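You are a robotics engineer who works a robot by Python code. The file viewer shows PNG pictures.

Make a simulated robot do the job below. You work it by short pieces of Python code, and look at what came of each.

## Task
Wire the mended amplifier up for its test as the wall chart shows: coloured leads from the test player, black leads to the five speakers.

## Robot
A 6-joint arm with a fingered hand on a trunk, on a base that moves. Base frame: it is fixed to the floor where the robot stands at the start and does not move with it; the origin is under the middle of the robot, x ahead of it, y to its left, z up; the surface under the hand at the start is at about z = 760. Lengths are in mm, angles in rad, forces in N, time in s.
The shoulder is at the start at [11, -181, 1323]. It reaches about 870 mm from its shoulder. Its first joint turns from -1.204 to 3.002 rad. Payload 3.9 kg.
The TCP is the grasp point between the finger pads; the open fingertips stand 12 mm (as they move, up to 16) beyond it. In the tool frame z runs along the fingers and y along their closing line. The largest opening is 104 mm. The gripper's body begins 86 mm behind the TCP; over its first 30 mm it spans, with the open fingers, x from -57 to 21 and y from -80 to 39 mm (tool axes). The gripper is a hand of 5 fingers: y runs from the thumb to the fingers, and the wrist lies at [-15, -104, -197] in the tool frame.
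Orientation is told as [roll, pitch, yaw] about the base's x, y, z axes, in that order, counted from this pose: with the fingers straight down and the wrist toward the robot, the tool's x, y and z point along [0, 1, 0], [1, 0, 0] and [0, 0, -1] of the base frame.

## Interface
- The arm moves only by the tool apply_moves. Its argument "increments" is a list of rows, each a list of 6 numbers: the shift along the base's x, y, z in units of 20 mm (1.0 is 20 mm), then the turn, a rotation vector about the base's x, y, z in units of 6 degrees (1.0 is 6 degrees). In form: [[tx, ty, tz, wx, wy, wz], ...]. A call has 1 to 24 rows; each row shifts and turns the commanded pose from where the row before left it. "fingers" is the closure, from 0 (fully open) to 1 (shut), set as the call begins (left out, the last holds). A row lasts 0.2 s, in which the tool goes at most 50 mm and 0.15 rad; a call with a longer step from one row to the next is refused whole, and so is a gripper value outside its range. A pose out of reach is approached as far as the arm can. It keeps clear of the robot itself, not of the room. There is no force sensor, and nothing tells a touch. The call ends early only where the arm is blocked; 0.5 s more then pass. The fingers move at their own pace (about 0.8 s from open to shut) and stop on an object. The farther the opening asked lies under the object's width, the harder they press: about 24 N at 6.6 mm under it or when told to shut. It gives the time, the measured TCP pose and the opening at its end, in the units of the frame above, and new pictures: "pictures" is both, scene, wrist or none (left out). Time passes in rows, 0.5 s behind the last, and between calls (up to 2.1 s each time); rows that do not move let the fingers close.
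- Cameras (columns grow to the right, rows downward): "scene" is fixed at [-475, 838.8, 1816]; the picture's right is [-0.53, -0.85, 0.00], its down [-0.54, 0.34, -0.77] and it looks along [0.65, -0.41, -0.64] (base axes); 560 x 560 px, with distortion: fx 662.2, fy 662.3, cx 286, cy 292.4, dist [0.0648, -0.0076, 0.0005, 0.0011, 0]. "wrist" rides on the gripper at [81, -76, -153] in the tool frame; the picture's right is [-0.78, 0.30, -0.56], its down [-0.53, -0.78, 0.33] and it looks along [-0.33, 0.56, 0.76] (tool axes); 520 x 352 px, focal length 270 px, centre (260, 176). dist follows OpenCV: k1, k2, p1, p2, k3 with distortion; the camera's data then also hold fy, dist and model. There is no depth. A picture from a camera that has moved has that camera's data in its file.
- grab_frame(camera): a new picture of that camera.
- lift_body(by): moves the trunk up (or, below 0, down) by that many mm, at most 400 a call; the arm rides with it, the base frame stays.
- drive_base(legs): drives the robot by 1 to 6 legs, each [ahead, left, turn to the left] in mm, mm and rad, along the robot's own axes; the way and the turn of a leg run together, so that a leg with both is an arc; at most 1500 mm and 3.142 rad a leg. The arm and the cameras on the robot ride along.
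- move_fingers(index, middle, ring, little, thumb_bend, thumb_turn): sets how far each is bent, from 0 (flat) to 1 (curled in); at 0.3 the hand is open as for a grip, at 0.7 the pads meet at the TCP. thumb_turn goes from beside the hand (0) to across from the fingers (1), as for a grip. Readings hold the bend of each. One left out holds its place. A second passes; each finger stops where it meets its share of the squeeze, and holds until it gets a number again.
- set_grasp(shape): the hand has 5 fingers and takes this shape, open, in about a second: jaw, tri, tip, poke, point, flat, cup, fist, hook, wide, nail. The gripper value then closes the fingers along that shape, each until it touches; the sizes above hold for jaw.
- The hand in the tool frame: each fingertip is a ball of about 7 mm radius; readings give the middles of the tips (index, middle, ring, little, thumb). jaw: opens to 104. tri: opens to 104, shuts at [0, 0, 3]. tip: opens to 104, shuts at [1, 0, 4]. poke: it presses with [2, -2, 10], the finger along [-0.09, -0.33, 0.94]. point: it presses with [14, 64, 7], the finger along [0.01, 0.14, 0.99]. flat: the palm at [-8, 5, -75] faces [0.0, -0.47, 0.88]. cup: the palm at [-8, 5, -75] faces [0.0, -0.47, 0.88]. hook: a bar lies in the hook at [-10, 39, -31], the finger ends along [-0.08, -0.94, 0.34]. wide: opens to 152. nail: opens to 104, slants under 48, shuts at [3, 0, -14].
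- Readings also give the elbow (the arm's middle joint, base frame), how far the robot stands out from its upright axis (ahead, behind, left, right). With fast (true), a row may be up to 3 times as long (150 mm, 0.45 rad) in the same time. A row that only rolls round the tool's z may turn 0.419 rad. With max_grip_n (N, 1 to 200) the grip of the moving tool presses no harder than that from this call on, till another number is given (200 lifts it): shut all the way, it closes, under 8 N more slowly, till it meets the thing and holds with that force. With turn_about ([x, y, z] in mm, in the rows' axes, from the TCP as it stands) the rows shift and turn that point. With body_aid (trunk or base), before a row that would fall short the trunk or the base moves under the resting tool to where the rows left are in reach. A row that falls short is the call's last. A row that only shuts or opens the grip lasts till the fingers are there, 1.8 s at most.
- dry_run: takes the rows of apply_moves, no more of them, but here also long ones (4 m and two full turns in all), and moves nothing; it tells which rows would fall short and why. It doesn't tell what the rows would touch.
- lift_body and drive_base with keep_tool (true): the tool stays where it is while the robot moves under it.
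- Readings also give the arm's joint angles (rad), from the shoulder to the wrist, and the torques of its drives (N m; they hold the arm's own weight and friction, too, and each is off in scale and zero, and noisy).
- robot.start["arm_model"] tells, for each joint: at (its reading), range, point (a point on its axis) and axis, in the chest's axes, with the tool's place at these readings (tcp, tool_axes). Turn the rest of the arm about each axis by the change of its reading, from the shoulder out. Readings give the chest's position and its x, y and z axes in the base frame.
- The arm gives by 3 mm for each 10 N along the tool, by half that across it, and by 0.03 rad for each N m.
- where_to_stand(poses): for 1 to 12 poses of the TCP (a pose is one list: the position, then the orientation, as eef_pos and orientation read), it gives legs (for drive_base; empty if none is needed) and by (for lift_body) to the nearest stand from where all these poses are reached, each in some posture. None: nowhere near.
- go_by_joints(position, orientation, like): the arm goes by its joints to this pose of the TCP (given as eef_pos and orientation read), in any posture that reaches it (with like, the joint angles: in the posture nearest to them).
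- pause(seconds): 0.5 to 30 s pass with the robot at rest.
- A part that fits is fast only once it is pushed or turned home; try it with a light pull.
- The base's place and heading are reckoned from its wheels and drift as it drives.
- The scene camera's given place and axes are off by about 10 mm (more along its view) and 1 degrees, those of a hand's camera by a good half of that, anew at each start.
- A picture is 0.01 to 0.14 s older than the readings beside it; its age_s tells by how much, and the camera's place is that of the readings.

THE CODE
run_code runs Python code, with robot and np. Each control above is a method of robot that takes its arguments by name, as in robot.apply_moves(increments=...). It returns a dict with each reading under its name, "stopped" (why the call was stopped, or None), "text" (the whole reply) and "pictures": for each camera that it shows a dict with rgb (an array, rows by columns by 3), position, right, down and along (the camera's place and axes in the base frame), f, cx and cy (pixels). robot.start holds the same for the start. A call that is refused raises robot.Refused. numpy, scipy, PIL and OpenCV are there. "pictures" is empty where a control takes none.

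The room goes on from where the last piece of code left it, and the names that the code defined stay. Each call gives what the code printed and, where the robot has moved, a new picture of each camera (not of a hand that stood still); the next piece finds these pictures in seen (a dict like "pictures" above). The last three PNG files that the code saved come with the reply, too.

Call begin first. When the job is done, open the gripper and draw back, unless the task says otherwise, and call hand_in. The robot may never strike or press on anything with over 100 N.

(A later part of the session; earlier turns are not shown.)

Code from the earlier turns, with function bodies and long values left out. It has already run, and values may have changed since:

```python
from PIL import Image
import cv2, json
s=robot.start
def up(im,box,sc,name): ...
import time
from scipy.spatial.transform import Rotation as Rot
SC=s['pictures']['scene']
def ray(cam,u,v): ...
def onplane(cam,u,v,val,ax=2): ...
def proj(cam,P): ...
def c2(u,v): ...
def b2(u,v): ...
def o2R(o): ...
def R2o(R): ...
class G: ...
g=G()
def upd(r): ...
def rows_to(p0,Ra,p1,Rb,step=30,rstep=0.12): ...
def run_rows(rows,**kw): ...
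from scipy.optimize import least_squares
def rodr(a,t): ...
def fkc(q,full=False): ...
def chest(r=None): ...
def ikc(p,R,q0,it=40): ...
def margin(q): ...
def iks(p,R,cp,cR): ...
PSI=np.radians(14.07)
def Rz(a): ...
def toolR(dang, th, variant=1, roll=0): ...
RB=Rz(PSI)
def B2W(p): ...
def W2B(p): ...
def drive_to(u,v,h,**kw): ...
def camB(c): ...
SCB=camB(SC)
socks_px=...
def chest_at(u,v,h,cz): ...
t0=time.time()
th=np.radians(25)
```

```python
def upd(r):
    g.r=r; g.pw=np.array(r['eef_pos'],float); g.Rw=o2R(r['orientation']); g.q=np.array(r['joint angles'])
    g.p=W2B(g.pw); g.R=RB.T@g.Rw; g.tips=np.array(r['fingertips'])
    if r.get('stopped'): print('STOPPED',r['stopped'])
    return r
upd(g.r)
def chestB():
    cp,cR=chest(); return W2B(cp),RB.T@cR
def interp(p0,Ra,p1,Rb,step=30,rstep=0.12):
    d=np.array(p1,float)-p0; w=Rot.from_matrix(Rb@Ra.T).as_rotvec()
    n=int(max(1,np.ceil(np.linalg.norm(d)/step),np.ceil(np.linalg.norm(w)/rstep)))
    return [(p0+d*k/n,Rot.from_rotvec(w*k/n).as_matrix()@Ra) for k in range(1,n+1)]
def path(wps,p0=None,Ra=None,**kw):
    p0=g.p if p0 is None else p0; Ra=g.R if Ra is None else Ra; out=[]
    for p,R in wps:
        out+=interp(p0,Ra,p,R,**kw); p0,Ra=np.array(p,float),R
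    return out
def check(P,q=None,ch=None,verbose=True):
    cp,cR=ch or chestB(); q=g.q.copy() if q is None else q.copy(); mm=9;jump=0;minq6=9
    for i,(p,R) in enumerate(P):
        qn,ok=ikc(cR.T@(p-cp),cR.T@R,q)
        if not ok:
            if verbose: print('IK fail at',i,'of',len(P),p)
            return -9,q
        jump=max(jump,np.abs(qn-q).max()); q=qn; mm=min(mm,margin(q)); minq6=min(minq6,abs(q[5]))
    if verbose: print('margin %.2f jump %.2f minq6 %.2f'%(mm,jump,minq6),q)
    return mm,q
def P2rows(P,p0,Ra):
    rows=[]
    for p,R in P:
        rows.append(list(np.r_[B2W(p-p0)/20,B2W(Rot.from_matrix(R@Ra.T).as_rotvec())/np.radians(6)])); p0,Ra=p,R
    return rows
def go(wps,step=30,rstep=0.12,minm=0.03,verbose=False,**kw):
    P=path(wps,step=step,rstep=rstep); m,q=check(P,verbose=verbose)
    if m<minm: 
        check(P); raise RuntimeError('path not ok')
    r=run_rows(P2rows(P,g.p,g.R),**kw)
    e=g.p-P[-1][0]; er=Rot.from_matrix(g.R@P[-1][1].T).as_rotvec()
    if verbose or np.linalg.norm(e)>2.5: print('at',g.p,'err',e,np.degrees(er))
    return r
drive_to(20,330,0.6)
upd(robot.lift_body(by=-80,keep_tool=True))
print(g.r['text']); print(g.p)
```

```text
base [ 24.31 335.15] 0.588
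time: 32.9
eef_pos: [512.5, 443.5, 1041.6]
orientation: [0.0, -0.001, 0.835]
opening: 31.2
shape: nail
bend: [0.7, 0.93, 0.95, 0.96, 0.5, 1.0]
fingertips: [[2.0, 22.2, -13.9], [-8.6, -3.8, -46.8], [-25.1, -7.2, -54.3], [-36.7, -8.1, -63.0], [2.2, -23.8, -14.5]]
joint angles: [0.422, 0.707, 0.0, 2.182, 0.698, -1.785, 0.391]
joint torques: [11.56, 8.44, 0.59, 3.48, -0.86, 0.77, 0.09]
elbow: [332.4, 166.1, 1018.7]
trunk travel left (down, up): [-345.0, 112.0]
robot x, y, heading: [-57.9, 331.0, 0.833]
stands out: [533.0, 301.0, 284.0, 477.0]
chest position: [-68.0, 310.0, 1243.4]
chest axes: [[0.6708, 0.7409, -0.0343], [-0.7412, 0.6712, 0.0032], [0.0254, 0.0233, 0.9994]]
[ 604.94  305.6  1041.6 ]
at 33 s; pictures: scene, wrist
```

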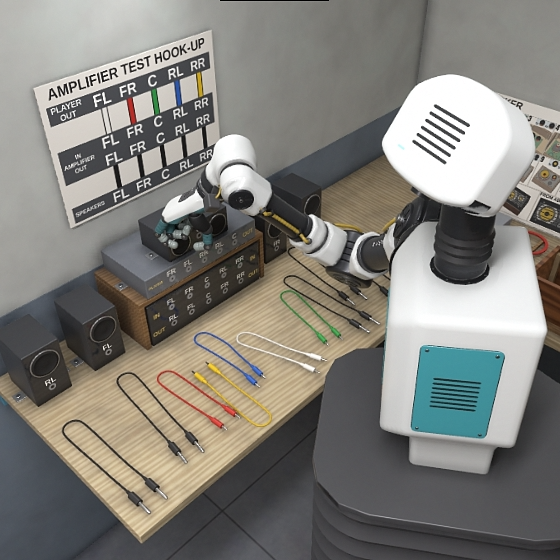

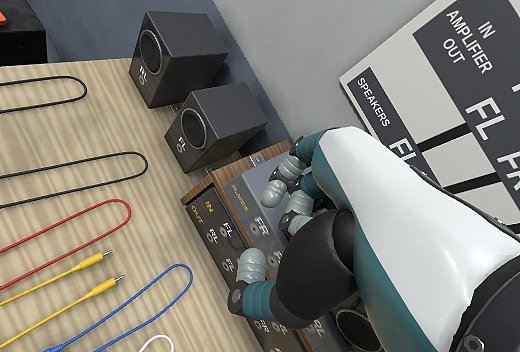

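```python
D=np.radians
views=[]
def snap(store=True,scene=False):
    r=robot.grab_frame(camera='wrist'); 
    c=r['pictures']['wrist']; v=dict(rgb=c['rgb'],cam=camB(c),p=g.p.copy(),R=g.R.copy(),tips=g.tips.copy(),q=g.q.copy(),base=list(g.r['robot x, y, heading']))
    if scene: v['scene']=robot.grab_frame(camera='scene')['pictures']['scene']['rgb']
    if store: views.append(v)
    return v
r=robot.grab_frame(camera='wrist'); print(r.keys(), r['text'])
surv=[([590,260,950],toolR(D(60),D(25))),([600,220,900],toolR(D(20),D(50))),([610,200,860],toolR(D(0),D(60))),([620,120,850],toolR(D(10),D(60))),([620,260,850],toolR(D(0),D(55),1,D(25))),
([630,150,830],toolR(D(25),D(55),1,D(-10))),([650,200,830],toolR(D(0),D(30))),([650,120,900],toolR(D(0),D(30),1,D(15))),([650,180,950],toolR(D(0),D(50))),([600,100,900],toolR(D(50),D(45),1,D(10))),([600,280,880],toolR(D(-5),D(60)))]
p0,Ra,q=g.p,g.R,g.q
for w in surv:
    m,q=check(path([w],p0,Ra),q); p0,Ra=np.array(w[0],float),w[1]
```

```text
dict_keys(['stopped', 'text', 'taken', 'pictures']) taken
margin 0.23 jump 0.14 minq6 1.56 [-0.03  0.58  0.    2.26  0.05 -1.6   1.5 ]
margin 0.27 jump 0.13 minq6 1.33 [-0.14  0.23  0.    2.   -0.68 -1.33  2.22]
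margin 0.31 jump 0.12 minq6 1.32 [-0.05  0.13  0.    1.68 -1.02 -1.35  2.69]
margin 0.18 jump 0.12 minq6 1.18 [-0.3   0.47  0.    1.76 -0.74 -1.18  2.82]
margin 0.24 jump 0.08 minq6 1.22 [ 0.03  0.09  0.    1.78 -0.65 -1.37  2.7 ]
margin 0.34 jump 0.06 minq6 0.95 [-0.3   0.46  0.    1.67 -0.86 -0.95  2.66]
margin 0.34 jump 0.15 minq6 1.07 [ 0.24  0.23  0.    1.51 -0.59 -1.66  2.22]
margin 0.21 jump 0.26 minq6 1.72 [-0.    0.79  0.    1.92  0.19 -1.77  2.52]
margin 0.21 jump 0.25 minq6 1.66 [ 0.15  0.3   0.    1.84 -0.7  -1.66  2.3 ]
IK fail at 4 of 8 [618.75 130.   918.75]
IK fail at 0 of 9 [600.   120.   897.78]
at 33 s; pictures: none, as the robot has not moved
```

```python
upd(robot.set_grasp(shape='tip'))
upd(robot.apply_moves(increments=[[0]*6]*2,fingers=0.8))
for w in surv[:9]:
    go([w],verbose=True); upd(robot.pause(seconds=0.5)); snap(scene=True)
def mont(ims,nc,name,sc=1):
    h,w=ims[0].shape[:2]; nr=-(-len(ims)//nc); M=np.zeros((nr*h,nc*w,3),np.uint8)
    for i,a in enumerate(ims): M[i//nc*h:i//nc*h+h,i%nc*w:i%nc*w+w]=a
    if sc!=1: M=cv2.resize(M,None,fx=sc,fy=sc,interpolation=cv2.INTER_CUBIC)
    Image.fromarray(M).save(name)
mont([v['rgb'] for v in views],3,'a.png')
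for v in views: print((v['cam']['position']-v['p'])@v['R'],v['cam']['along']@v['R'])
```

```text
margin 0.23 jump 0.14 minq6 1.56 [-0.03  0.58  0.    2.26  0.05 -1.6   1.5 ]
at [589.08 257.93 949.6 ] err [-0.92 -2.07 -0.4 ] [ 0.03 -0.02 -0.11]
margin 0.26 jump 0.13 minq6 1.33 [-0.14  0.24  0.    2.01 -0.68 -1.33  2.22]
at [599.05 222.03 901.2 ] err [-0.95  2.03  1.2 ] [ 0.13  0.15 -0.05]
margin 0.31 jump 0.13 minq6 1.32 [-0.05  0.13  0.    1.68 -1.01 -1.35  2.69]
at [612.4  199.61 860.8 ] err [ 2.4  -0.39  0.8 ] [-0.17 -0.39 -0.33]
margin 0.18 jump 0.12 minq6 1.18 [-0.3   0.47  0.    1.76 -0.74 -1.18  2.82]
at [617.44 119.38 850.1 ] err [-2.56 -0.62  0.1 ] [0.35 0.31 0.04]
margin 0.24 jump 0.08 minq6 1.23 [ 0.03  0.09  0.    1.77 -0.65 -1.37  2.7 ]
at [620.92 258.71 849.2 ] err [ 0.92 -1.29 -0.8 ] [-0.13 -0.21 -0.09]
margin 0.33 jump 0.06 minq6 0.96 [-0.3   0.46  0.    1.67 -0.86 -0.96  2.66]
at [630.8  150.05 831.4 ] err [0.8  0.05 1.4 ] [ 0.07  0.34 -0.05]
margin 0.35 jump 0.14 minq6 1.08 [ 0.25  0.23  0.    1.5  -0.59 -1.66  2.22]
at [651.13 200.31 828.5 ] err [ 1.13  0.31 -1.5 ] [0.06 0.15 0.53]
margin 0.21 jump 0.26 minq6 1.71 [-0.01  0.79  0.    1.92  0.2  -1.77  2.52]
at [647.32 118.49 899.2 ] err [-2.68 -1.51 -0.8 ] [ 0.01 -0.19 -0.5 ]
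margin 0.20 jump 0.24 minq6 1.66 [ 0.15  0.3   0.    1.84 -0.71 -1.66  2.29]
at [651.49 181.57 950.1 ] err [1.49 1.57 0.1 ] [-0.06  0.04 -0.22]
[  82.49  -77.41 -151.98] [-0.33  0.56  0.76]
[  81.51  -76.35 -152.64] [-0.33  0.56  0.76]
[  79.57  -76.66 -154.22] [-0.33  0.56  0.76]
[  81.91  -77.01 -152.74] [-0.33  0.55  0.76]
[  79.76  -76.74 -151.97] [-0.34  0.56  0.76]
[  78.84  -78.36 -150.77] [-0.33  0.56  0.76]
[  80.04  -78.44 -153.32] [-0.33  0.56  0.76]
[  80.09  -77.22 -151.04] [-0.33  0.56  0.76]
[  80.54  -76.63 -151.91] [-0.33  0.56  0.76]
at 57 s; pictures: scene, wrist, a.png
```

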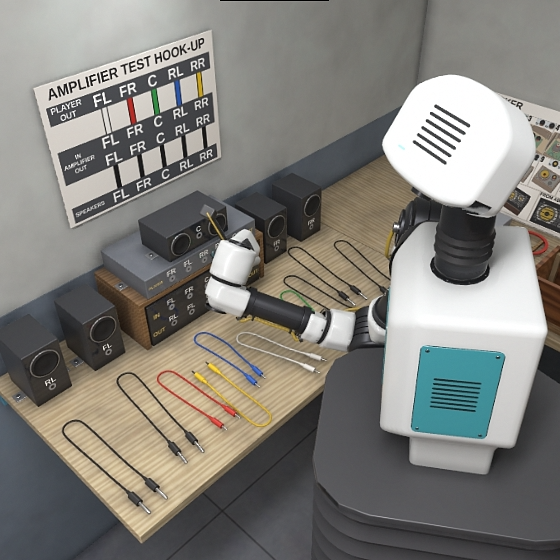

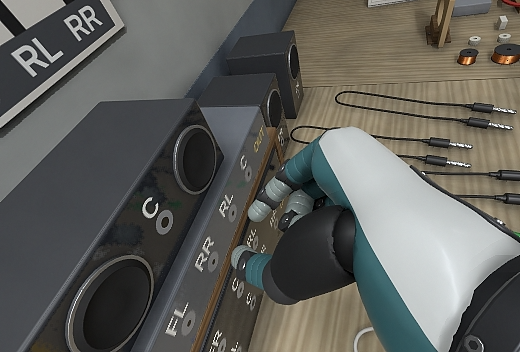

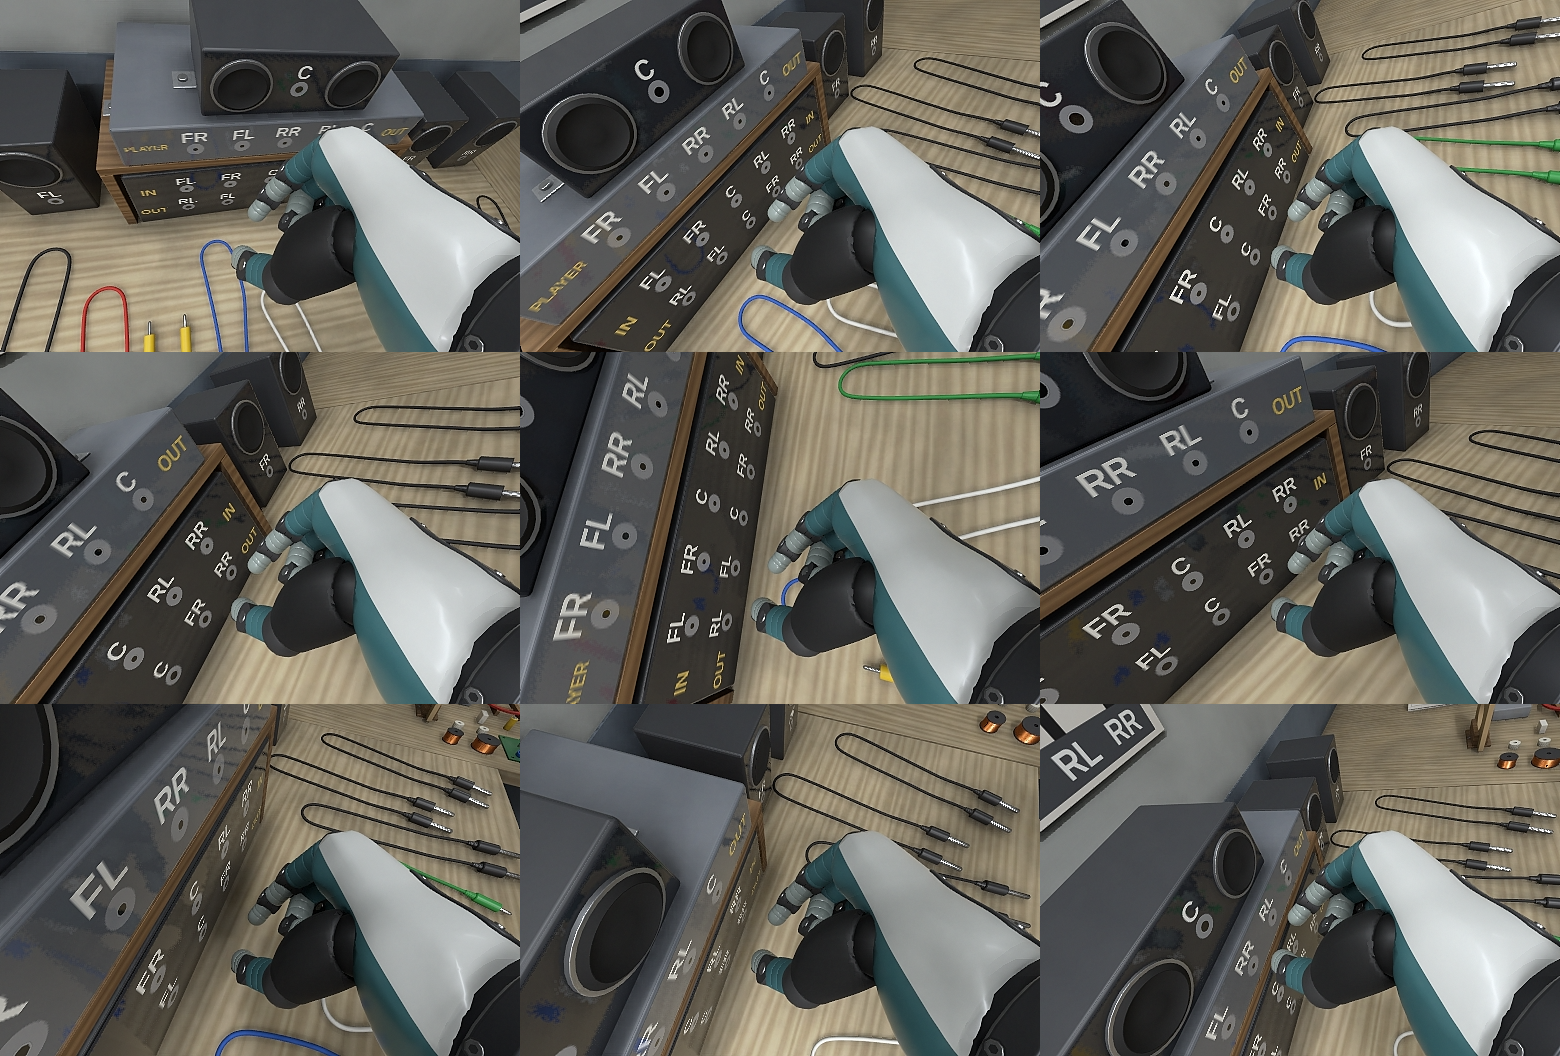

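```python
obs0={0:{'P_FR':(196,150),'P_FL':(242,146),'P_RR':(287,143),'S_C':(299,89),'IN_FL':(187,188),'IN_FR':(230,184),'OUT_RL':(188,207),'OUT_FL':(227,202),'S_FL':(56,201)},
1:{'P_FR':(619,237),'P_FL':(667,193),'P_RR':(706,153),'P_RL':(740,121),'P_C':(769,92),'S_C':(659,91),'IN_FL':(663,284),'IN_FR':(702,239),'IN_C':(736,201),'IN_RL':(766,167),'IN_RR':(791,138),'OUT_RL':(689,299),'OUT_FL':(722,258),'OUT_C':(751,222),'S_FR':(839,93)},
2:{'P_FR':(1068,324),'P_FL':(1125,243),'P_RR':(1166,184),'P_RL':(1198,138),'P_C':(1223,102),'S_C':(1076,119),'IN_FR':(1198,293),'IN_C':(1227,234),'IN_RL':(1250,187),'IN_RR':(1267,150),'OUT_FL':(1233,310),'OUT_C':(1255,256),'OUT_FR':(1273,213),'OUT_RR':(1287,177)},
3:{'P_RR':(39,619),'P_RL':(98,552),'P_C':(143,499),'IN_C':(133,658),'IN_RL':(174,596),'IN_RR':(207,546),'OUT_C':(173,674),'OUT_FR':(205,618),'OUT_RR':(231,572),'S_FR':(270,472)},
4:{'P_FR':(605,614),'P_FL':(625,535),'P_RR':(642,466),'P_RL':(658,405),'IN_FL':(692,626),'IN_FR':(703,561),'IN_C':(714,503),'IN_RL':(724,450),'IN_RR':(734,402),'OUT_RL':(727,621),'OUT_FL':(736,568),'OUT_C':(743,517),'OUT_FR':(751,472),'OUT_RR':(757,429)},
5:{'P_RR':(1128,501),'P_RL':(1196,463),'P_C':(1249,432),'IN_FR':(1125,634),'IN_C':(1191,580),'IN_RL':(1246,539),'IN_RR':(1290,504),'OUT_FL':(1166,666),'OUT_C':(1221,617),'OUT_FR':(1267,576),'S_FR':(1367,464)},
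6:{'P_FL':(121,910),'P_RR':(180,825),'P_RL':(219,770),'IN_FR':(159,980),'IN_C':(197,907)},
8:{'S_C':(1205,926),'P_RR':(1253,970),'P_RL':(1273,917)}}
obs={k:{n:(p[0]%520,p[1]%352) for n,p in o.items()} for k,o in obs0.items()}
def tri(cams,pix):
    A=np.zeros((3,3));b=np.zeros(3)
    for c,p in zip(cams,pix):
        d=ray(c,*p);M=np.eye(3)-np.outer(d,d);A+=M;b+=M@c['position']
    return np.linalg.solve(A,b)
MAP={}
for n in socks_px:
    ks=[k for k in obs if n in obs[k]]
    if len(ks)>=2: MAP[n]=tri([views[k]['cam'] for k in ks],[obs[k][n] for k in ks]); print(n,len(ks),MAP[n])
def rect(img,cam,C,half=12,res=0.25,e1=(0,-1,0),e2=(0,0,-1)):
    a=np.arange(-half,half+1e-6,res); X,Y=np.meshgrid(a,a)
    P=C+X.reshape(-1,1)*np.array(e1)+Y.reshape(-1,1)*np.array(e2)
    uv=proj(cam,P).astype(np.float32)
    return cv2.remap(img,uv[:,0].reshape(X.shape),uv[:,1].reshape(X.shape),cv2.INTER_CUBIC)
ims=[]
for k,n in [(5,'P_RR'),(5,'IN_C'),(5,'IN_FR'),(5,'OUT_C'),(5,'OUT_FL'),(2,'S_C'),(1,'S_C'),(3,'P_RL'),(3,'OUT_FR'),(3,'IN_RL')]:
    c=views[k]['cam']; ims.append(rect(views[k]['rgb'],c,onplane(c,*obs[k][n],MAP[n][0],0),12,0.1))
mont(ims,5,'a.png')
```

```text
OUT_RL 3 [681.18 304.48 808.76]
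OUT_FL 5 [689.67 254.49 794.95]
OUT_C 5 [695.49 201.78 790.43]
OUT_FR 4 [698.59 148.72 786.76]
OUT_RR 3 [698.93  97.03 789.22]
IN_FL 3 [681.58 304.52 853.79]
IN_FR 6 [693.29 254.7  838.94]
IN_C 6 [695.83 203.07 838.32]
IN_RL 5 [696.9  150.14 837.67]
IN_RR 5 [699.5   96.79 835.93]
P_FR 4 [683.86 293.41 919.36]
P_FL 5 [691.62 249.23 914.2 ]
P_RR 8 [693.84 203.43 912.75]
P_RL 7 [696.97 156.52 911.67]
P_C 4 [697.45 110.33 912.07]
S_C 4 [703.13 203.56 974.35]
S_FR 3 [722.92 -53.55 793.51]
at 57 s; pictures: a.png
```

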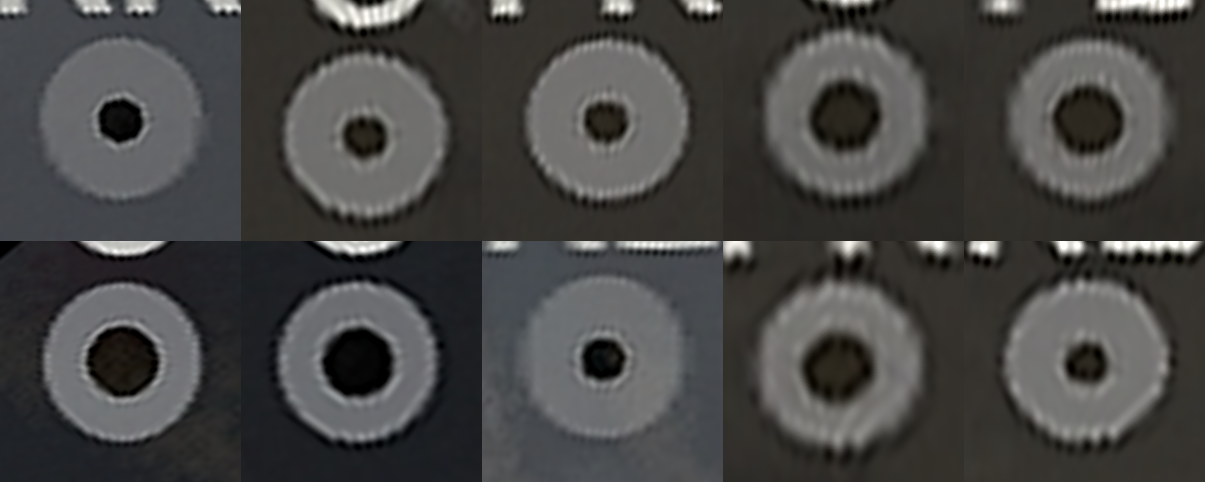

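```python
from scipy.special import erf
def rays(cam,U,V):
    x=(U-cam['cx'])/cam['f'];y=(V-cam['cy'])/cam['f']
    return x[...,None]*cam['right']+y[...,None]*cam['down']+cam['along']
def holeR(n): return 3.6 if n[0] in 'OS' else 2.2
def fitring(img,cam,uv0,u0,rh,mask=None):
    gray=img.astype(float).mean(2); H,Wd=gray.shape
    C=onplane(cam,*uv0,u0,0)
    a=np.linspace(0,2*np.pi,16); b=proj(cam,C+np.c_[0*a,11*np.cos(a),11*np.sin(a)])
    x0,y0=np.floor(b.min(0)).astype(int)-1;x1,y1=np.ceil(b.max(0)).astype(int)+2
    if x0<-3 or y0<-3 or x1>Wd+3 or y1>H+3: return None
    x0,y0,x1,y1=max(x0,0),max(y0,0),min(x1,Wd),min(y1,H)
    U,V=np.meshgrid(np.arange(x0,x1,1.),np.arange(y0,y1,1.))
    def pl(U,V):
        d=rays(cam,U,V); return (cam['position']+d*((u0-cam['position'][0])/d[...,0])[...,None])[...,1:]
    P=pl(U,V);Pu=pl(U+.5,V)-pl(U-.5,V);Pv=pl(U,V+.5)-pl(U,V-.5);I=gray[y0:y1,x0:x1]
    c=C[1:].copy()
    for it in range(2):
        m=np.linalg.norm(P-c,axis=2)<10.0
        if mask is not None: m&=~mask[y0:y1,x0:x1]
        if m.sum()<15: return None
        p,pu,pv,i=P[m],Pu[m],Pv[m],I[m]
        def res(c):
            d=p-c;r=np.linalg.norm(d,axis=1)+1e-6;n=d/r[:,None]
            sg=np.hypot((n*pu).sum(1),(n*pv).sum(1))*0.55*np.sqrt(2)
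            a=.5*(1-erf((r-8)/sg));h=.5*(1-erf((r-rh)/sg))
            A=np.c_[1-a,a-h,h];k=np.linalg.lstsq(A,i,rcond=None)[0];res.k=k
            return A@k-i
        o=least_squares(res,c,loss='soft_l1',f_scale=8,diff_step=None);c=o.x
    e=res(c);k=res.k
    return proj(cam,np.r_[u0,c])[0],np.sqrt((e**2).mean()),k
obsr={}
for k,o in obs.items():
    obsr[k]={}
    for n,p in o.items():
        f=fitring(views[k]['rgb'],views[k]['cam'],p,697 if n[0]!='S' else 703 if n=='S_C' else 725,holeR(n))
        if f and np.linalg.norm(f[0]-p)<3: obsr[k][n]=f[0]
        else: print('drop',k,n,f)
def camR(c): return np.c_[c['right'],c['down'],c['along']]
def mkcam(pos,R,f=269.9,cx=260,cy=176): return dict(position=pos,right=R[:,0],down=R[:,1],along=R[:,2],f=f,cx=cx,cy=cy)
names=[n for n in MAP]
ks=list(obsr)
def BA(src,sp=0.7,sr=0.002,freeK=False):
    def cams(x):
        he=x[:6];K=x[6:9];out={}
        for j,k in enumerate(ks):
            v=views[k];dv=x[9+6*j:15+6*j]
            if src=='cam': pos,R=v['cam']['position'],Rot.from_matrix(camR(v['cam'])).as_matrix()
            else: pos,R=v['p']+v['R']@CP0,v['R']@CR0
            pos=pos+R@he[:3]+dv[:3];R=Rot.from_rotvec(dv[3:]).as_matrix()@R@Rot.from_rotvec(he[3:]).as_matrix()
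            out[k]=mkcam(pos,R,269.9+K[0],260+K[1],176+K[2])
        return out
    n0=9+6*len(ks)
    def res(x):
        cs=cams(x);X=x[n0:].reshape(-1,3);r=[]
        for k in ks:
            nn=[n for n in obsr[k] if n in names]
            r.append(((proj(cs[k],X[[names.index(n) for n in nn]])-np.array([obsr[k][n] for n in nn]))/0.15).ravel())
        dv=x[9:n0].reshape(-1,6)
        res.px=np.concatenate(r)*0.15
        return np.r_[np.concatenate(r),(dv[:,:3]/sp).ravel(),(dv[:,3:]/sr).ravel(),x[:3]/8,x[3:6]/0.015,x[6:9]/(3 if freeK else 0.01)]
    o=least_squares(res,np.r_[np.zeros(n0),np.array([MAP[n] for n in names]).ravel()],loss='soft_l1',x_scale='jac');x=o.x;res(x)
    cov=np.linalg.inv(o.jac.T@o.jac);sd=np.sqrt(np.diag(cov))
    print(src,'cost',o.cost,'rms px',res.px.std(),'he',x[:3],np.degrees(x[3:6]),'sd',sd[:3],np.degrees(sd[3:6]),'K',x[6:9])
    dv=x[9:n0].reshape(-1,6);print(np.c_[dv[:,:3],np.degrees(dv[:,3:])])
    return x,{n:x[n0:].reshape(-1,3)[i] for i,n in enumerate(names)}
CP0=np.mean([(v['cam']['position']-v['p'])@v['R'] for v in views],0)
CR0=Rot.from_matrix([v['R'].T@camR(v['cam']) for v in views]).mean().as_matrix()
x,M1=BA('cam');x2,M2=BA('tool');x3,M3=BA('cam',freeK=True)
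for n in names: print(n,M1[n],M2[n],M3[n])
```

```text
code12:27: RuntimeWarning: divide by zero encountered in divide
  a=.5*(1-erf((r-8)/sg));h=.5*(1-erf((r-rh)/sg))
drop 6 IN_C (array([196.73, 199.34]), np.float64(15.695336000872109), array([ 47.8 , 114.28,  37.51]))
drop 8 P_RR (array([213.03, 261.08]), np.float64(10.34643890328564), array([ 77.62, 116.82,  30.05]))
cam cost 35.36966362769247 rms px 0.16283464541435497 he [ 4.67 -1.58 -0.31] [0.32 0.29 0.83] sd [0.85 0.93 1.51] [0.15 0.14 0.22] K [-0. -0. -0.]
[[ 0.23  0.02  0.27 -0.03 -0.04  0.02]
 [-0.09  0.   -1.2   0.14  0.01  0.15]
 [ 0.81  0.3   0.39  0.09  0.02  0.08]
 [-0.33 -0.26 -0.54 -0.02  0.03 -0.14]
 [-0.83 -0.03  0.57 -0.05 -0.02  0.  ]
 [ 0.01 -0.06  1.01 -0.01 -0.01 -0.09]
 [-0.04 -0.33 -0.66 -0.07 -0.02 -0.03]
 [ 0.21  0.37 -0.1   0.02 -0.02  0.03]]
tool cost 36.104037113062496 rms px 0.16533669297342193 he [ 4.76 -3.61  0.7 ] [0.41 0.38 1.07] sd [0.83 0.86 1.55] [0.15 0.14 0.22] K [ 0. -0. -0.]
[[ 0.05  0.27  0.53  0.02  0.02  0.06]
 [ 0.55 -0.84 -0.62  0.09 -0.01  0.01]
 [-0.18 -0.1   0.23  0.05  0.05  0.01]
 [ 0.01 -0.17  0.46  0.   -0.01 -0.07]
 [-0.14  0.01  0.31 -0.05 -0.03  0.16]
 [-0.12  0.32 -1.84 -0.07  0.05 -0.16]
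 [-0.44  0.31  0.06 -0.07 -0.05 -0.08]
 [ 0.36 -0.04 -0.27  0.01 -0.05  0.04]]
cam cost 34.19803729105805 rms px 0.15796197513393906 he [ 4.88 -1.82 -0.18] [0.48 0.15 0.91] sd [0.85 0.93 1.61] [0.18 0.24 0.22] K [-0.55 -0.66 -0.91]
[[ 0.24  0.03  0.16 -0.03 -0.05  0.02]
 [-0.05 -0.08 -1.23  0.14  0.01  0.17]
 [ 0.72  0.3   0.4   0.09  0.    0.09]
 [-0.51 -0.26 -0.5  -0.03  0.02 -0.13]
 [-0.56  0.06  0.56 -0.03  0.   -0.  ]
 [-0.01 -0.08  1.   -0.02  0.   -0.07]
 [-0.03 -0.27 -0.59 -0.05 -0.02 -0.04]
 [ 0.22  0.32 -0.05 -0.   -0.02  0.03]]
OUT_RL [693.53 301.27 789.01] [694.83 298.24 790.03] [693.63 301.32 789.08]
OUT_FL [693.31 249.08 789.32] [694.45 246.2  790.21] [693.36 249.08 789.35]
OUT_C [693.02 196.88 789.51] [694.01 194.07 790.31] [693.11 196.81 789.39]
OUT_FR [692.86 144.57 789.53] [693.6  141.85 790.32] [692.85 144.46 789.44]
OUT_RR [692.99  92.13 789.19] [693.5   89.45 789.99] [692.84  91.99 789.18]
IN_FL [693.32 301.31 837.61] [694.58 298.31 838.46] [693.5  301.32 837.62]
IN_FR [693.23 249.18 837.64] [694.3  246.29 838.45] [693.21 249.14 837.79]
IN_C [693.01 197.02 837.77] [693.95 194.22 838.49] [693.02 196.94 837.82]
IN_RL [692.92 144.74 837.8 ] [693.65 142.01 838.49] [692.84 144.61 837.85]
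IN_RR [692.9   92.43 837.57] [693.49  89.69 838.19] [692.79  92.22 837.59]
P_FR [693.1  289.44 911.93] [694.26 286.5  912.59] [693.26 289.36 912.07]
P_FL [693.14 243.32 911.89] [694.12 240.48 912.54] [693.06 243.22 912.16]
P_RR [692.9  197.25 912.05] [693.77 194.47 912.64] [692.77 197.14 912.33]
P_RL [692.71 151.12 912.16] [693.44 148.36 912.72] [692.54 150.96 912.45]
P_C [692.77 104.79 912.22] [693.37 102.03 912.75] [692.55 104.58 912.5 ]
S_C [703.17 197.2  973.92] [704.05 194.38 974.39] [702.84 197.11 974.43]
S_FR [719.65 -62.66 792.12] [720.5  -66.56 791.91] [719.87 -63.68 791.57]
at 57 s; pictures: none, as the robot has not moved
```

```python
def sync(): g.cp,g.cR=g.p.copy(),g.R.copy(); g.errs=[]
sync()
def path(wps,p0=None,Ra=None,**kw):
    p0=g.cp if p0 is None else p0; Ra=g.cR if Ra is None else Ra; out=[]
    for p,R in wps:
        out+=interp(p0,Ra,p,R,**kw); p0,Ra=np.array(p,float),R
    return out
def go(wps,step=30,rstep=0.12,minm=0.03,verbose=False,hold=0,**kw):
    P=path(wps,step=step,rstep=rstep); m,q=check(P,verbose=verbose)
    if m<minm: 
        check(P); raise RuntimeError('path not ok')
    r=run_rows(P2rows(P,g.cp,g.cR)+[[0]*6]*hold,**kw)
    e=g.p-P[-1][0]; er=Rot.from_matrix(g.R@P[-1][1].T).as_rotvec()
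    if r.get('stopped'):
        sync(); print(r['text']); raise RuntimeError('stopped')
    g.cp,g.cR=P[-1]; g.errs.append(np.r_[e,np.degrees(er)])
    if verbose or np.linalg.norm(e)>5: print('at',g.p,'err',e,np.degrees(er))
    return r
def snap(store=True,scene=False):
    r=robot.grab_frame(camera='wrist'); 
    c=r['pictures']['wrist']; v=dict(rgb=c['rgb'],cam=camB(c),p=g.p.copy(),R=g.R.copy(),cp=g.cp.copy(),cR=g.cR.copy(),tips=g.tips.copy(),q=g.q.copy(),ch=chestB(),base=list(g.r['robot x, y, heading']))
    if scene: v['scene']=robot.grab_frame(camera='scene')['pictures']['scene']['rgb']
    if store: views.append(v)
    return v
# coarse body model in tool frame: (point, radius)
HB=[((0,15,0),12),((0,-15,0),12),((5,45,-40),20),((5,45,-80),25),((-45,40,-80),22),((-42,15,-48),14),((-27,15,-38),14),((0,-50,-50),25),((-15,-20,-110),45),((-15,-70,-160),45),((81,-76,-153),24),((90,-92,-175),20),((-15,-104,-197),60),((-15,-140,-245),62),((-15,-165,-280),55)]
BOX=[((691,14,700),(900,380,888)),((692,50,888),(880,345,948)),((703,118,940),(820,278,1018)),((718,415,700),(850,640,905)),((718,-255,700),(850,-25,905)),((335,-900,600),(900,680,760)),((900,-900,0),(1000,900,2000))]
g.off=np.zeros(3)
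def clear(p,R,q=None,ch=None,skip=0):
    pts=[(p+R@np.array(a),r) for a,r in HB[skip:]]
    if q is not None:
        cp,cR=ch or chestB(); _,_,J,_=fkc(q,True); J=cp+J@cR.T
        for t in np.linspace(0,1,5): pts.append((J[2]+(J[4]-J[2])*t,62))
    best=(1e9,None)
    for i,(a,r) in enumerate(pts):
        a=a-g.off
        for j,(lo,hi) in enumerate(BOX):
            d=np.linalg.norm(np.maximum(np.maximum(lo-a,a-hi),0))-r
            if d<best[0]: best=(round(d,1),i+skip,j)
    return best
def plan_ok(wps,p0=None,Ra=None,q=None,ch=None,skip=0):
    q=g.q.copy() if q is None else q; mm=9;cl=(1e9,)
    for w in path(wps,p0,Ra):
        m,qn=check([w],q,ch,verbose=False)
        if m<-5 or np.abs(qn-q).max()>0.55: return -9,cl,q
        q=qn;mm=min(mm,m);c=clear(*w,q,ch,skip)
        if c[0]<cl[0]: cl=c
    return mm,cl,q
rng=np.random.default_rng(1); seq=[];p0,Ra,q=g.cp,g.cR,g.q
tries=0
while len(seq)<26 and tries<900:
    tries+=1
    R=toolR(D(rng.uniform(-20,95)),D(rng.uniform(15,80)),1,D(rng.uniform(-30,45)))
    T=np.array([693,rng.uniform(120,280),rng.uniform(810,920)]); look=R@CR0@np.array([rng.uniform(-.7,-.2),rng.uniform(-.4,.1),1]);look/=np.linalg.norm(look)
    if look[0]<0.45: continue
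    p=T-look*rng.uniform(150,270)-R@CP0
    if p[2]<830 or p[0]<520 or p[0]>650: continue
    if Rot.from_matrix(R@Ra.T).magnitude()>1.0: continue
    m,cl,qn=plan_ok([(p,R)],p0,Ra,q)
    if m>0.15 and cl[0]>25: seq.append((p,R));p0,Ra,q=p,R,qn
print(len(seq),tries)
n0v=len(views)
for w in seq: go([w],hold=2); snap()
print(np.array(g.errs))
mont([v['rgb'] for v in views[n0v:]],6,'a.png',0.5)
```

```text
26 315
at [590.46 265.93 851.8 ] err [  7.8  -31.35  20.1 ] [-11.97  15.87 -16.17]
at [569.84 210.38 882.9 ] err [22.83  4.01 -0.4 ] [-18.33  -2.42  -8.78]
at [626.28 164.48 871.  ] err [22.13  3.6   0.24] [-12.8   -9.97 -12.57]
at [642.06 206.09 939.3 ] err [23.19  4.8  -0.45] [-10.84   7.42 -15.83]
at [610.83 169.08 904.3 ] err [23.5   4.36 -0.21] [-14.7   -9.33 -11.05]
at [610.46 237.52 880.7 ] err [23.14  4.07 -2.07] [-10.19 -13.76 -11.14]
at [584.74 106.13 853.3 ] err [22.36  3.72 -0.05] [-14.47 -12.75  -6.59]
at [607.33 204.49 895.8 ] err [23.4   4.39  1.26] [ -9.48 -16.35  -7.97]
at [623.44 202.93 842.  ] err [22.02  5.11 -0.02] [-15.6   -3.18 -13.17]
at [624.15 301.2  883.1 ] err [23.53  4.4   0.09] [-14.66  -2.81 -13.79]
at [658.67 153.89 852.9 ] err [23.79  5.07  0.91] [ -8.93 -14.39 -11.63]
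at [601.2  294.79 855.7 ] err [27.23 -3.99 -0.37] [-16.47  -0.14 -13.82]
at [606.52 139.95 844.6 ] err [27.77 -5.51 -0.05] [-17.52  -2.37 -11.63]
at [658.74 187.48 831.  ] err [27.28 -3.57  0.54] [-17.43  -2.24 -12.29]
at [604.13 124.26 848.2 ] err [26.2  -3.63 -0.26] [-15.23 -12.67  -7.78]
at [597.92 205.61 849.4 ] err [25.57 -3.29  1.65] [-13.88 -10.42 -12.23]
at [580.55 276.97 878.4 ] err [26.36 -3.26  1.68] [-17.16  -7.04 -10.54]
at [605.56 289.98 890.  ] err [26.42 -5.44  0.25] [-17.83   5.71 -11.04]
at [650.8  126.17 830.4 ] err [27.25 -4.27 -0.36] [-13.41 -10.03 -13.51]
at [633.56 261.42 898.5 ] err [26.76 -4.26 -0.29] [-10.59   3.13 -18.26]
at [606.18 307.25 840.7 ] err [27.13 -3.67 -0.16] [-20.24   1.51  -6.9 ]
at [612.75 255.3  859.3 ] err [26.75 -5.8  -0.73] [-13.94   8.11 -13.87]
at [658.04 199.92 863.6 ] err [28.2  -3.36  0.55] [-19.05  -0.31 -10.14]
at [672.47 268.58 866.6 ] err [26.65 -3.42  1.27] [-14.2    6.58 -14.52]
[[ -0.57  -0.22  -1.94  -0.04  -0.09   0.36]
 [ -0.12   0.22   0.59  -0.39  -0.22   0.22]
 [  7.8  -31.35  20.1  -11.97  15.87 -16.17]
 [ 22.83   4.01  -0.4  -18.33  -2.42  -8.78]
 [ 22.13   3.6    0.24 -12.8   -9.97 -12.57]
 [ 23.19   4.8   -0.45 -10.84   7.42 -15.83]
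 [ 23.5    4.36  -0.21 -14.7   -9.33 -11.05]
 [ 23.14   4.07  -2.07 -10.19 -13.76 -11.14]
 [ 22.36   3.72  -0.05 -14.47 -12.75  -6.59]
 [ 23.4    4.39   1.26  -9.48 -16.35  -7.97]
 [ 22.02   5.11  -0.02 -15.6   -3.18 -13.17]
 [ 23.53   4.4    0.09 -14.66  -2.81 -13.79]
 [ 23.79   5.07   0.91  -8.93 -14.39 -11.63]
 [ 27.23  -3.99  -0.37 -16.47  -0.14 -13.82]
 [ 27.77  -5.51  -0.05 -17.52  -2.37 -11.63]
 [ 27.28  -3.57   0.54 -17.43  -2.24 -12.29]
 [ 26.2   -3.63  -0.26 -15.23 -12.67  -7.78]
 [ 25.57  -3.29   1.65 -13.88 -10.42 -12.23]
 [ 26.36  -3.26   1.68 -17.16  -7.04 -10.54]
 [ 26.42  -5.44   0.25 -17.83   5.71 -11.04]
 [ 27.25  -4.27  -0.36 -13.41 -10.03 -13.51]
 [ 26.76  -4.26  -0.29 -10.59   3.13 -18.26]
 [ 27.13  -3.67  -0.16 -20.24   1.51  -6.9 ]
 [ 26.75  -5.8   -0.73 -13.94   8.11 -13.87]
 [ 28.2   -3.36   0.55 -19.05  -0.31 -10.14]
 [ 26.65  -3.42   1.27 -14.2    6.58 -14.52]]
at 106 s; pictures: scene, wrist, a.png
```

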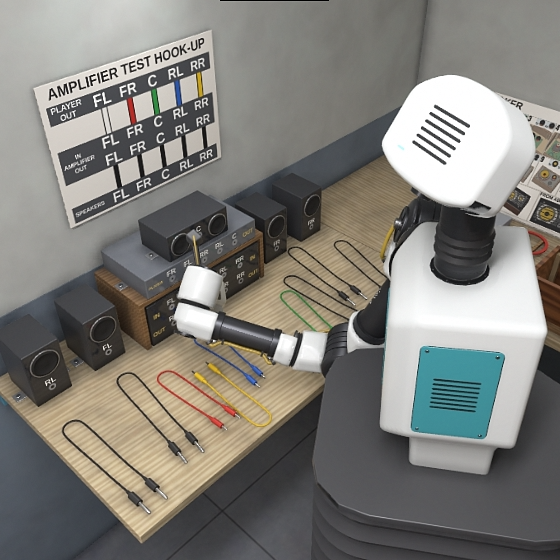

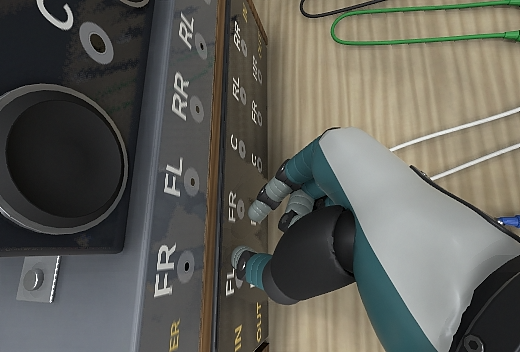

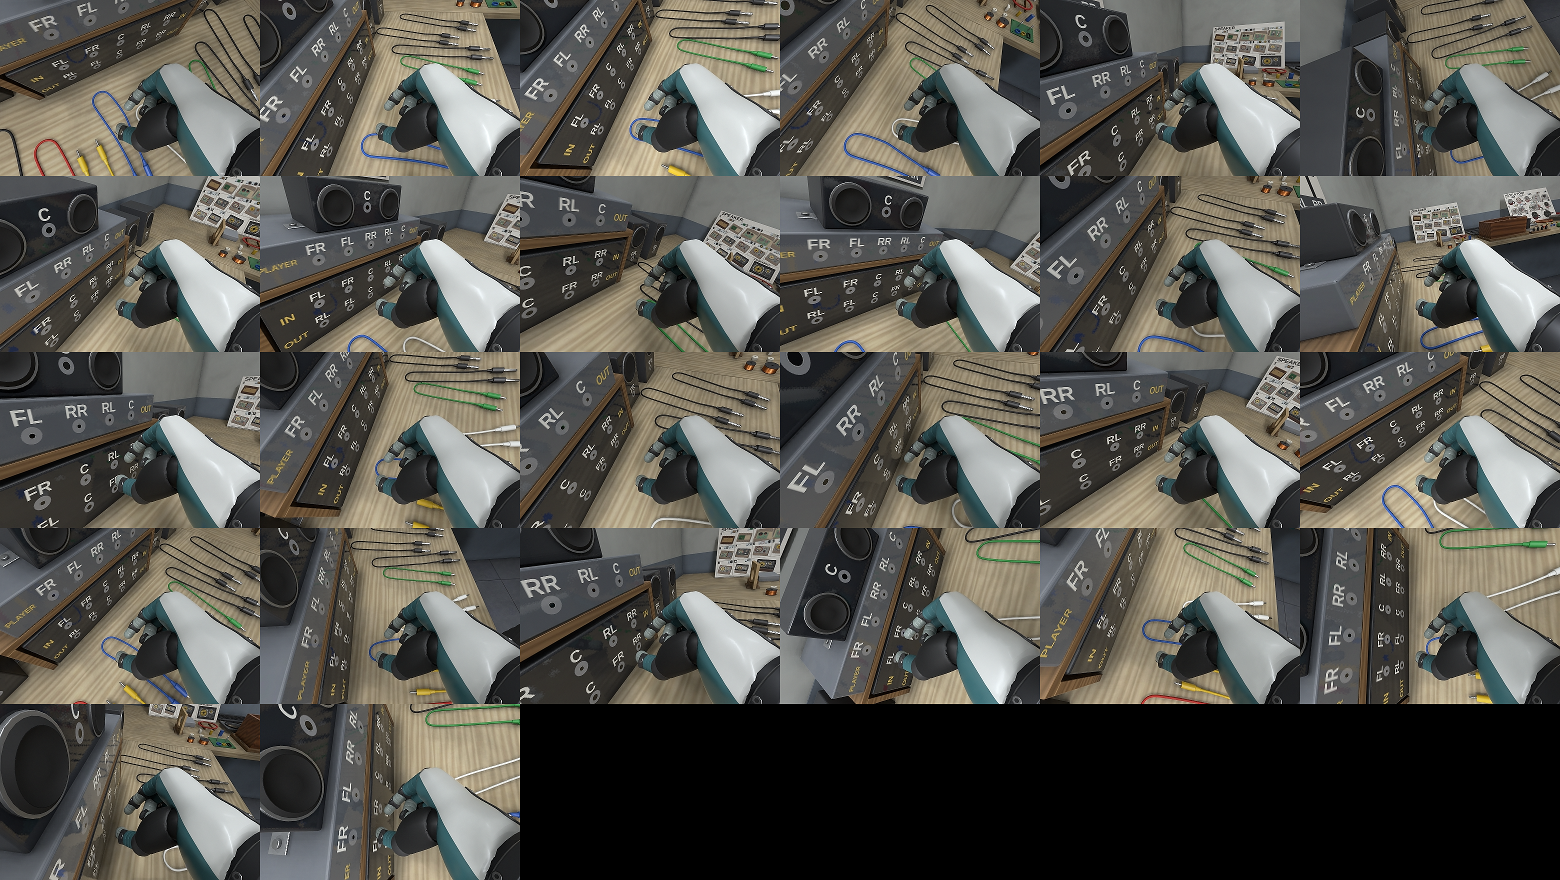

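```python
print(g.r['text'])
sync()
for i in range(n0v,len(views)):
    a,b=views[i-1],views[i]
    m,cl,q=plan_ok([(b['p'],b['R'])],a['p'],a['R'],a['q'])
    print(i-n0v,round(m,2),cl,b['q'],np.round(views[i]['ch'][0],1))
a=s['pictures']['scene']['rgb'].astype(int);b=seen['scene']['rgb'].astype(int)
d=np.clip(np.abs(a-b).max(2)*3,0,255).astype(np.uint8)
up(np.dstack([d]*3),(0,150,420,560),2.5,'a.png')
P=path([(np.array([560,200,900.]),toolR(D(20),D(45)))])
print(robot.dry_run(increments=[[float(x) for x in a] for a in P2rows(P,g.cp,g.cR)]))
```

```text
time: 105.8
eef_pos: [587.0, 424.0, 866.6]
orientation: [0.844, 0.427, -1.503]
opening: 20.7
shape: tip
bend: [0.62, 0.93, 0.95, 0.96, 0.62, 1.0]
fingertips: [[0.1, 16.7, 3.2], [-8.4, -4.2, -47.1], [-24.6, -7.3, -55.0], [-36.8, -9.1, -62.4], [-0.1, -18.8, 2.3]]
joint angles: [0.29, 0.113, 0.0, 1.574, -0.597, -1.564, 2.7]
joint torques: [12.92, 4.18, 0.4, 5.83, -1.22, 0.26, 0.09]
elbow: [191.9, 280.8, 931.0]
joints allow a turn about the tool's z of: [0.349, -2.793]
trunk travel left (down, up): [-345.0, 112.0]
robot x, y, heading: [-57.9, 331.0, 0.833]
stands out: [531.0, 301.0, 284.0, 440.0]
chest position: [-67.5, 309.9, 1243.1]
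chest axes: [[0.6708, 0.7409, -0.0343], [-0.7412, 0.6712, 0.0024], [0.0248, 0.0239, 0.9994]]
0 0.33 (np.float64(36.7), 0, 1) [-0.01  0.44  0.    2.08  0.07 -1.69  1.77] [   9.2  317.7 1243.1]
1 0.32 (np.float64(72.8), 2, 0) [ 0.18 -0.    0.    1.67 -0.91 -1.69  2.32] [   8.6  319.6 1242. ]
2 0.38 (np.float64(76.9), 5, 5) [ 0.03 -0.02  0.    1.78 -0.88 -1.44  2.39] [   8.4  319.3 1242. ]
3 0.0 (np.float64(85.6), 0, 5) [ 0.14  0.24  0.    1.96 -0.43 -2.01  2.01] [   9.   317.6 1242.9]
4 0.1 (np.float64(52.2), 1, 0) [ 0.08  0.16  0.    1.42 -1.28 -1.51  2.38] [   8.8  317.7 1242.9]
5 0.11 (np.float64(32.7), 1, 1) [ 0.31  0.2   0.    1.76 -0.65 -1.9   2.65] [   9.4  318.  1242.9]
6 0.14 (np.float64(37.4), 1, 1) [ 0.02  0.27  0.    1.87 -0.77 -1.64  1.92] [   8.9  317.4 1242.9]
7 0.49 (np.float64(62.4), 0, 0) [-0.04  0.08  0.    1.76 -1.09 -1.24  1.94] [   8.6  317.7 1242.9]
8 0.51 (np.float64(67.8), 0, 0) [-0.18  0.34  0.    1.77 -0.9  -1.5   1.95] [   9.   317.  1243.8]
9 0.57 (np.float64(60.5), 2, 1) [-0.12  0.23  0.    1.92 -0.88 -1.26  1.68] [   9.1  317.2 1243.8]
10 0.4 (np.float64(55.1), 0, 0) [ 0.12  0.18  0.    1.67 -0.7  -1.61  2.27] [   9.2  317.4 1243.9]
11 0.01 (np.float64(45.5), 7, 0) [ 0.69 -0.09  0.    0.56 -1.34 -2.01  2.84] [  10.4  319.3 1241.9]
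12 0.11 (np.float64(15.7), 0, 0) [-0.09  0.34  0.    1.51 -1.13 -1.14  2.34] [   9.2  316.9 1243.2]
13 0.33 (np.float64(24.4), 0, 0) [ 0.16 -0.08  0.    1.68 -0.89 -1.55  2.39] [   8.2  319.1 1241.8]
14 0.38 (np.float64(71.7), 0, 0) [-0.08  0.4   0.    1.86 -0.45 -1.63  2.37] [   9.3  316.  1243. ]
15 0.42 (np.float64(19.4), 0, 0) [ 0.13  0.28  0.    1.61 -0.54 -1.51  2.33] [   9.9  316.4 1243. ]
16 0.51 (np.float64(29.3), 0, 0) [-0.2   0.41  0.    1.83 -0.69 -1.41  2.02] [   9.3  315.7 1243. ]
17 0.51 (np.float64(66.3), 2, 0) [-0.22  0.42  0.    2.   -0.34 -1.29  2.09] [   9.1  315.7 1243. ]
18 0.4 (np.float64(74.6), 2, 0) [ 0.07  0.04  0.    1.95 -0.64 -1.61  1.9 ] [   9.2  316.3 1243. ]
19 0.06 (np.float64(68.6), 1, 0) [ 0.41 -0.05  0.    1.53 -0.84 -1.95  2.46] [   9.8  318.8 1243.6]
20 0.16 (np.float64(27.1), 0, 0) [-0.03  0.3   0.    1.39 -1.14 -1.29  2.58] [  10.3  318.2 1243.1]
21 0.3 (np.float64(29.1), 0, 0) [-0.06  0.16  0.    1.9  -0.66 -1.17  2.69] [   9.9  318.1 1243.1]
22 0.12 (np.float64(46.7), 0, 0) [ 0.37  0.01  0.    1.54 -0.58 -1.89  2.25] [   9.   318.6 1242.5]
23 0.17 (np.float64(64.1), 1, 0) [ 0.09  0.09  0.    1.84 -0.55 -1.58  2.74] [   8.7  318.2 1242.5]
24 0.24 (np.float64(18.3), 1, 0) [ 0.38  0.16  0.    1.35 -0.84 -1.78  2.28] [  10.4  317.1 1243.1]
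25 0.25 (np.float64(4.1), 1, 0) [ 0.29  0.11  0.    1.57 -0.6  -1.56  2.7 ] [   9.9  317.  1243.1]
{'stopped': None, 'text': 'every row is in reach\nfingertips at the last pose, as now bent (base frame): [[507.0, 317.0, 896.0], [461.0, 311.0, 927.0], [445.0, 304.0, 920.0], [432.0, 298.0, 917.0], [487.0, 346.0, 897.0]]', 'every row is in reach': '', 'fingertips at the last pose, as now bent (base frame)': [[507.0, 317.0, 896.0], [461.0, 311.0, 927.0], [445.0, 304.0, 920.0], [432.0, 298.0, 917.0], [487.0, 346.0, 897.0]], 'pictures': {}}
at 106 s; pictures: scene, wrist, a.png
```

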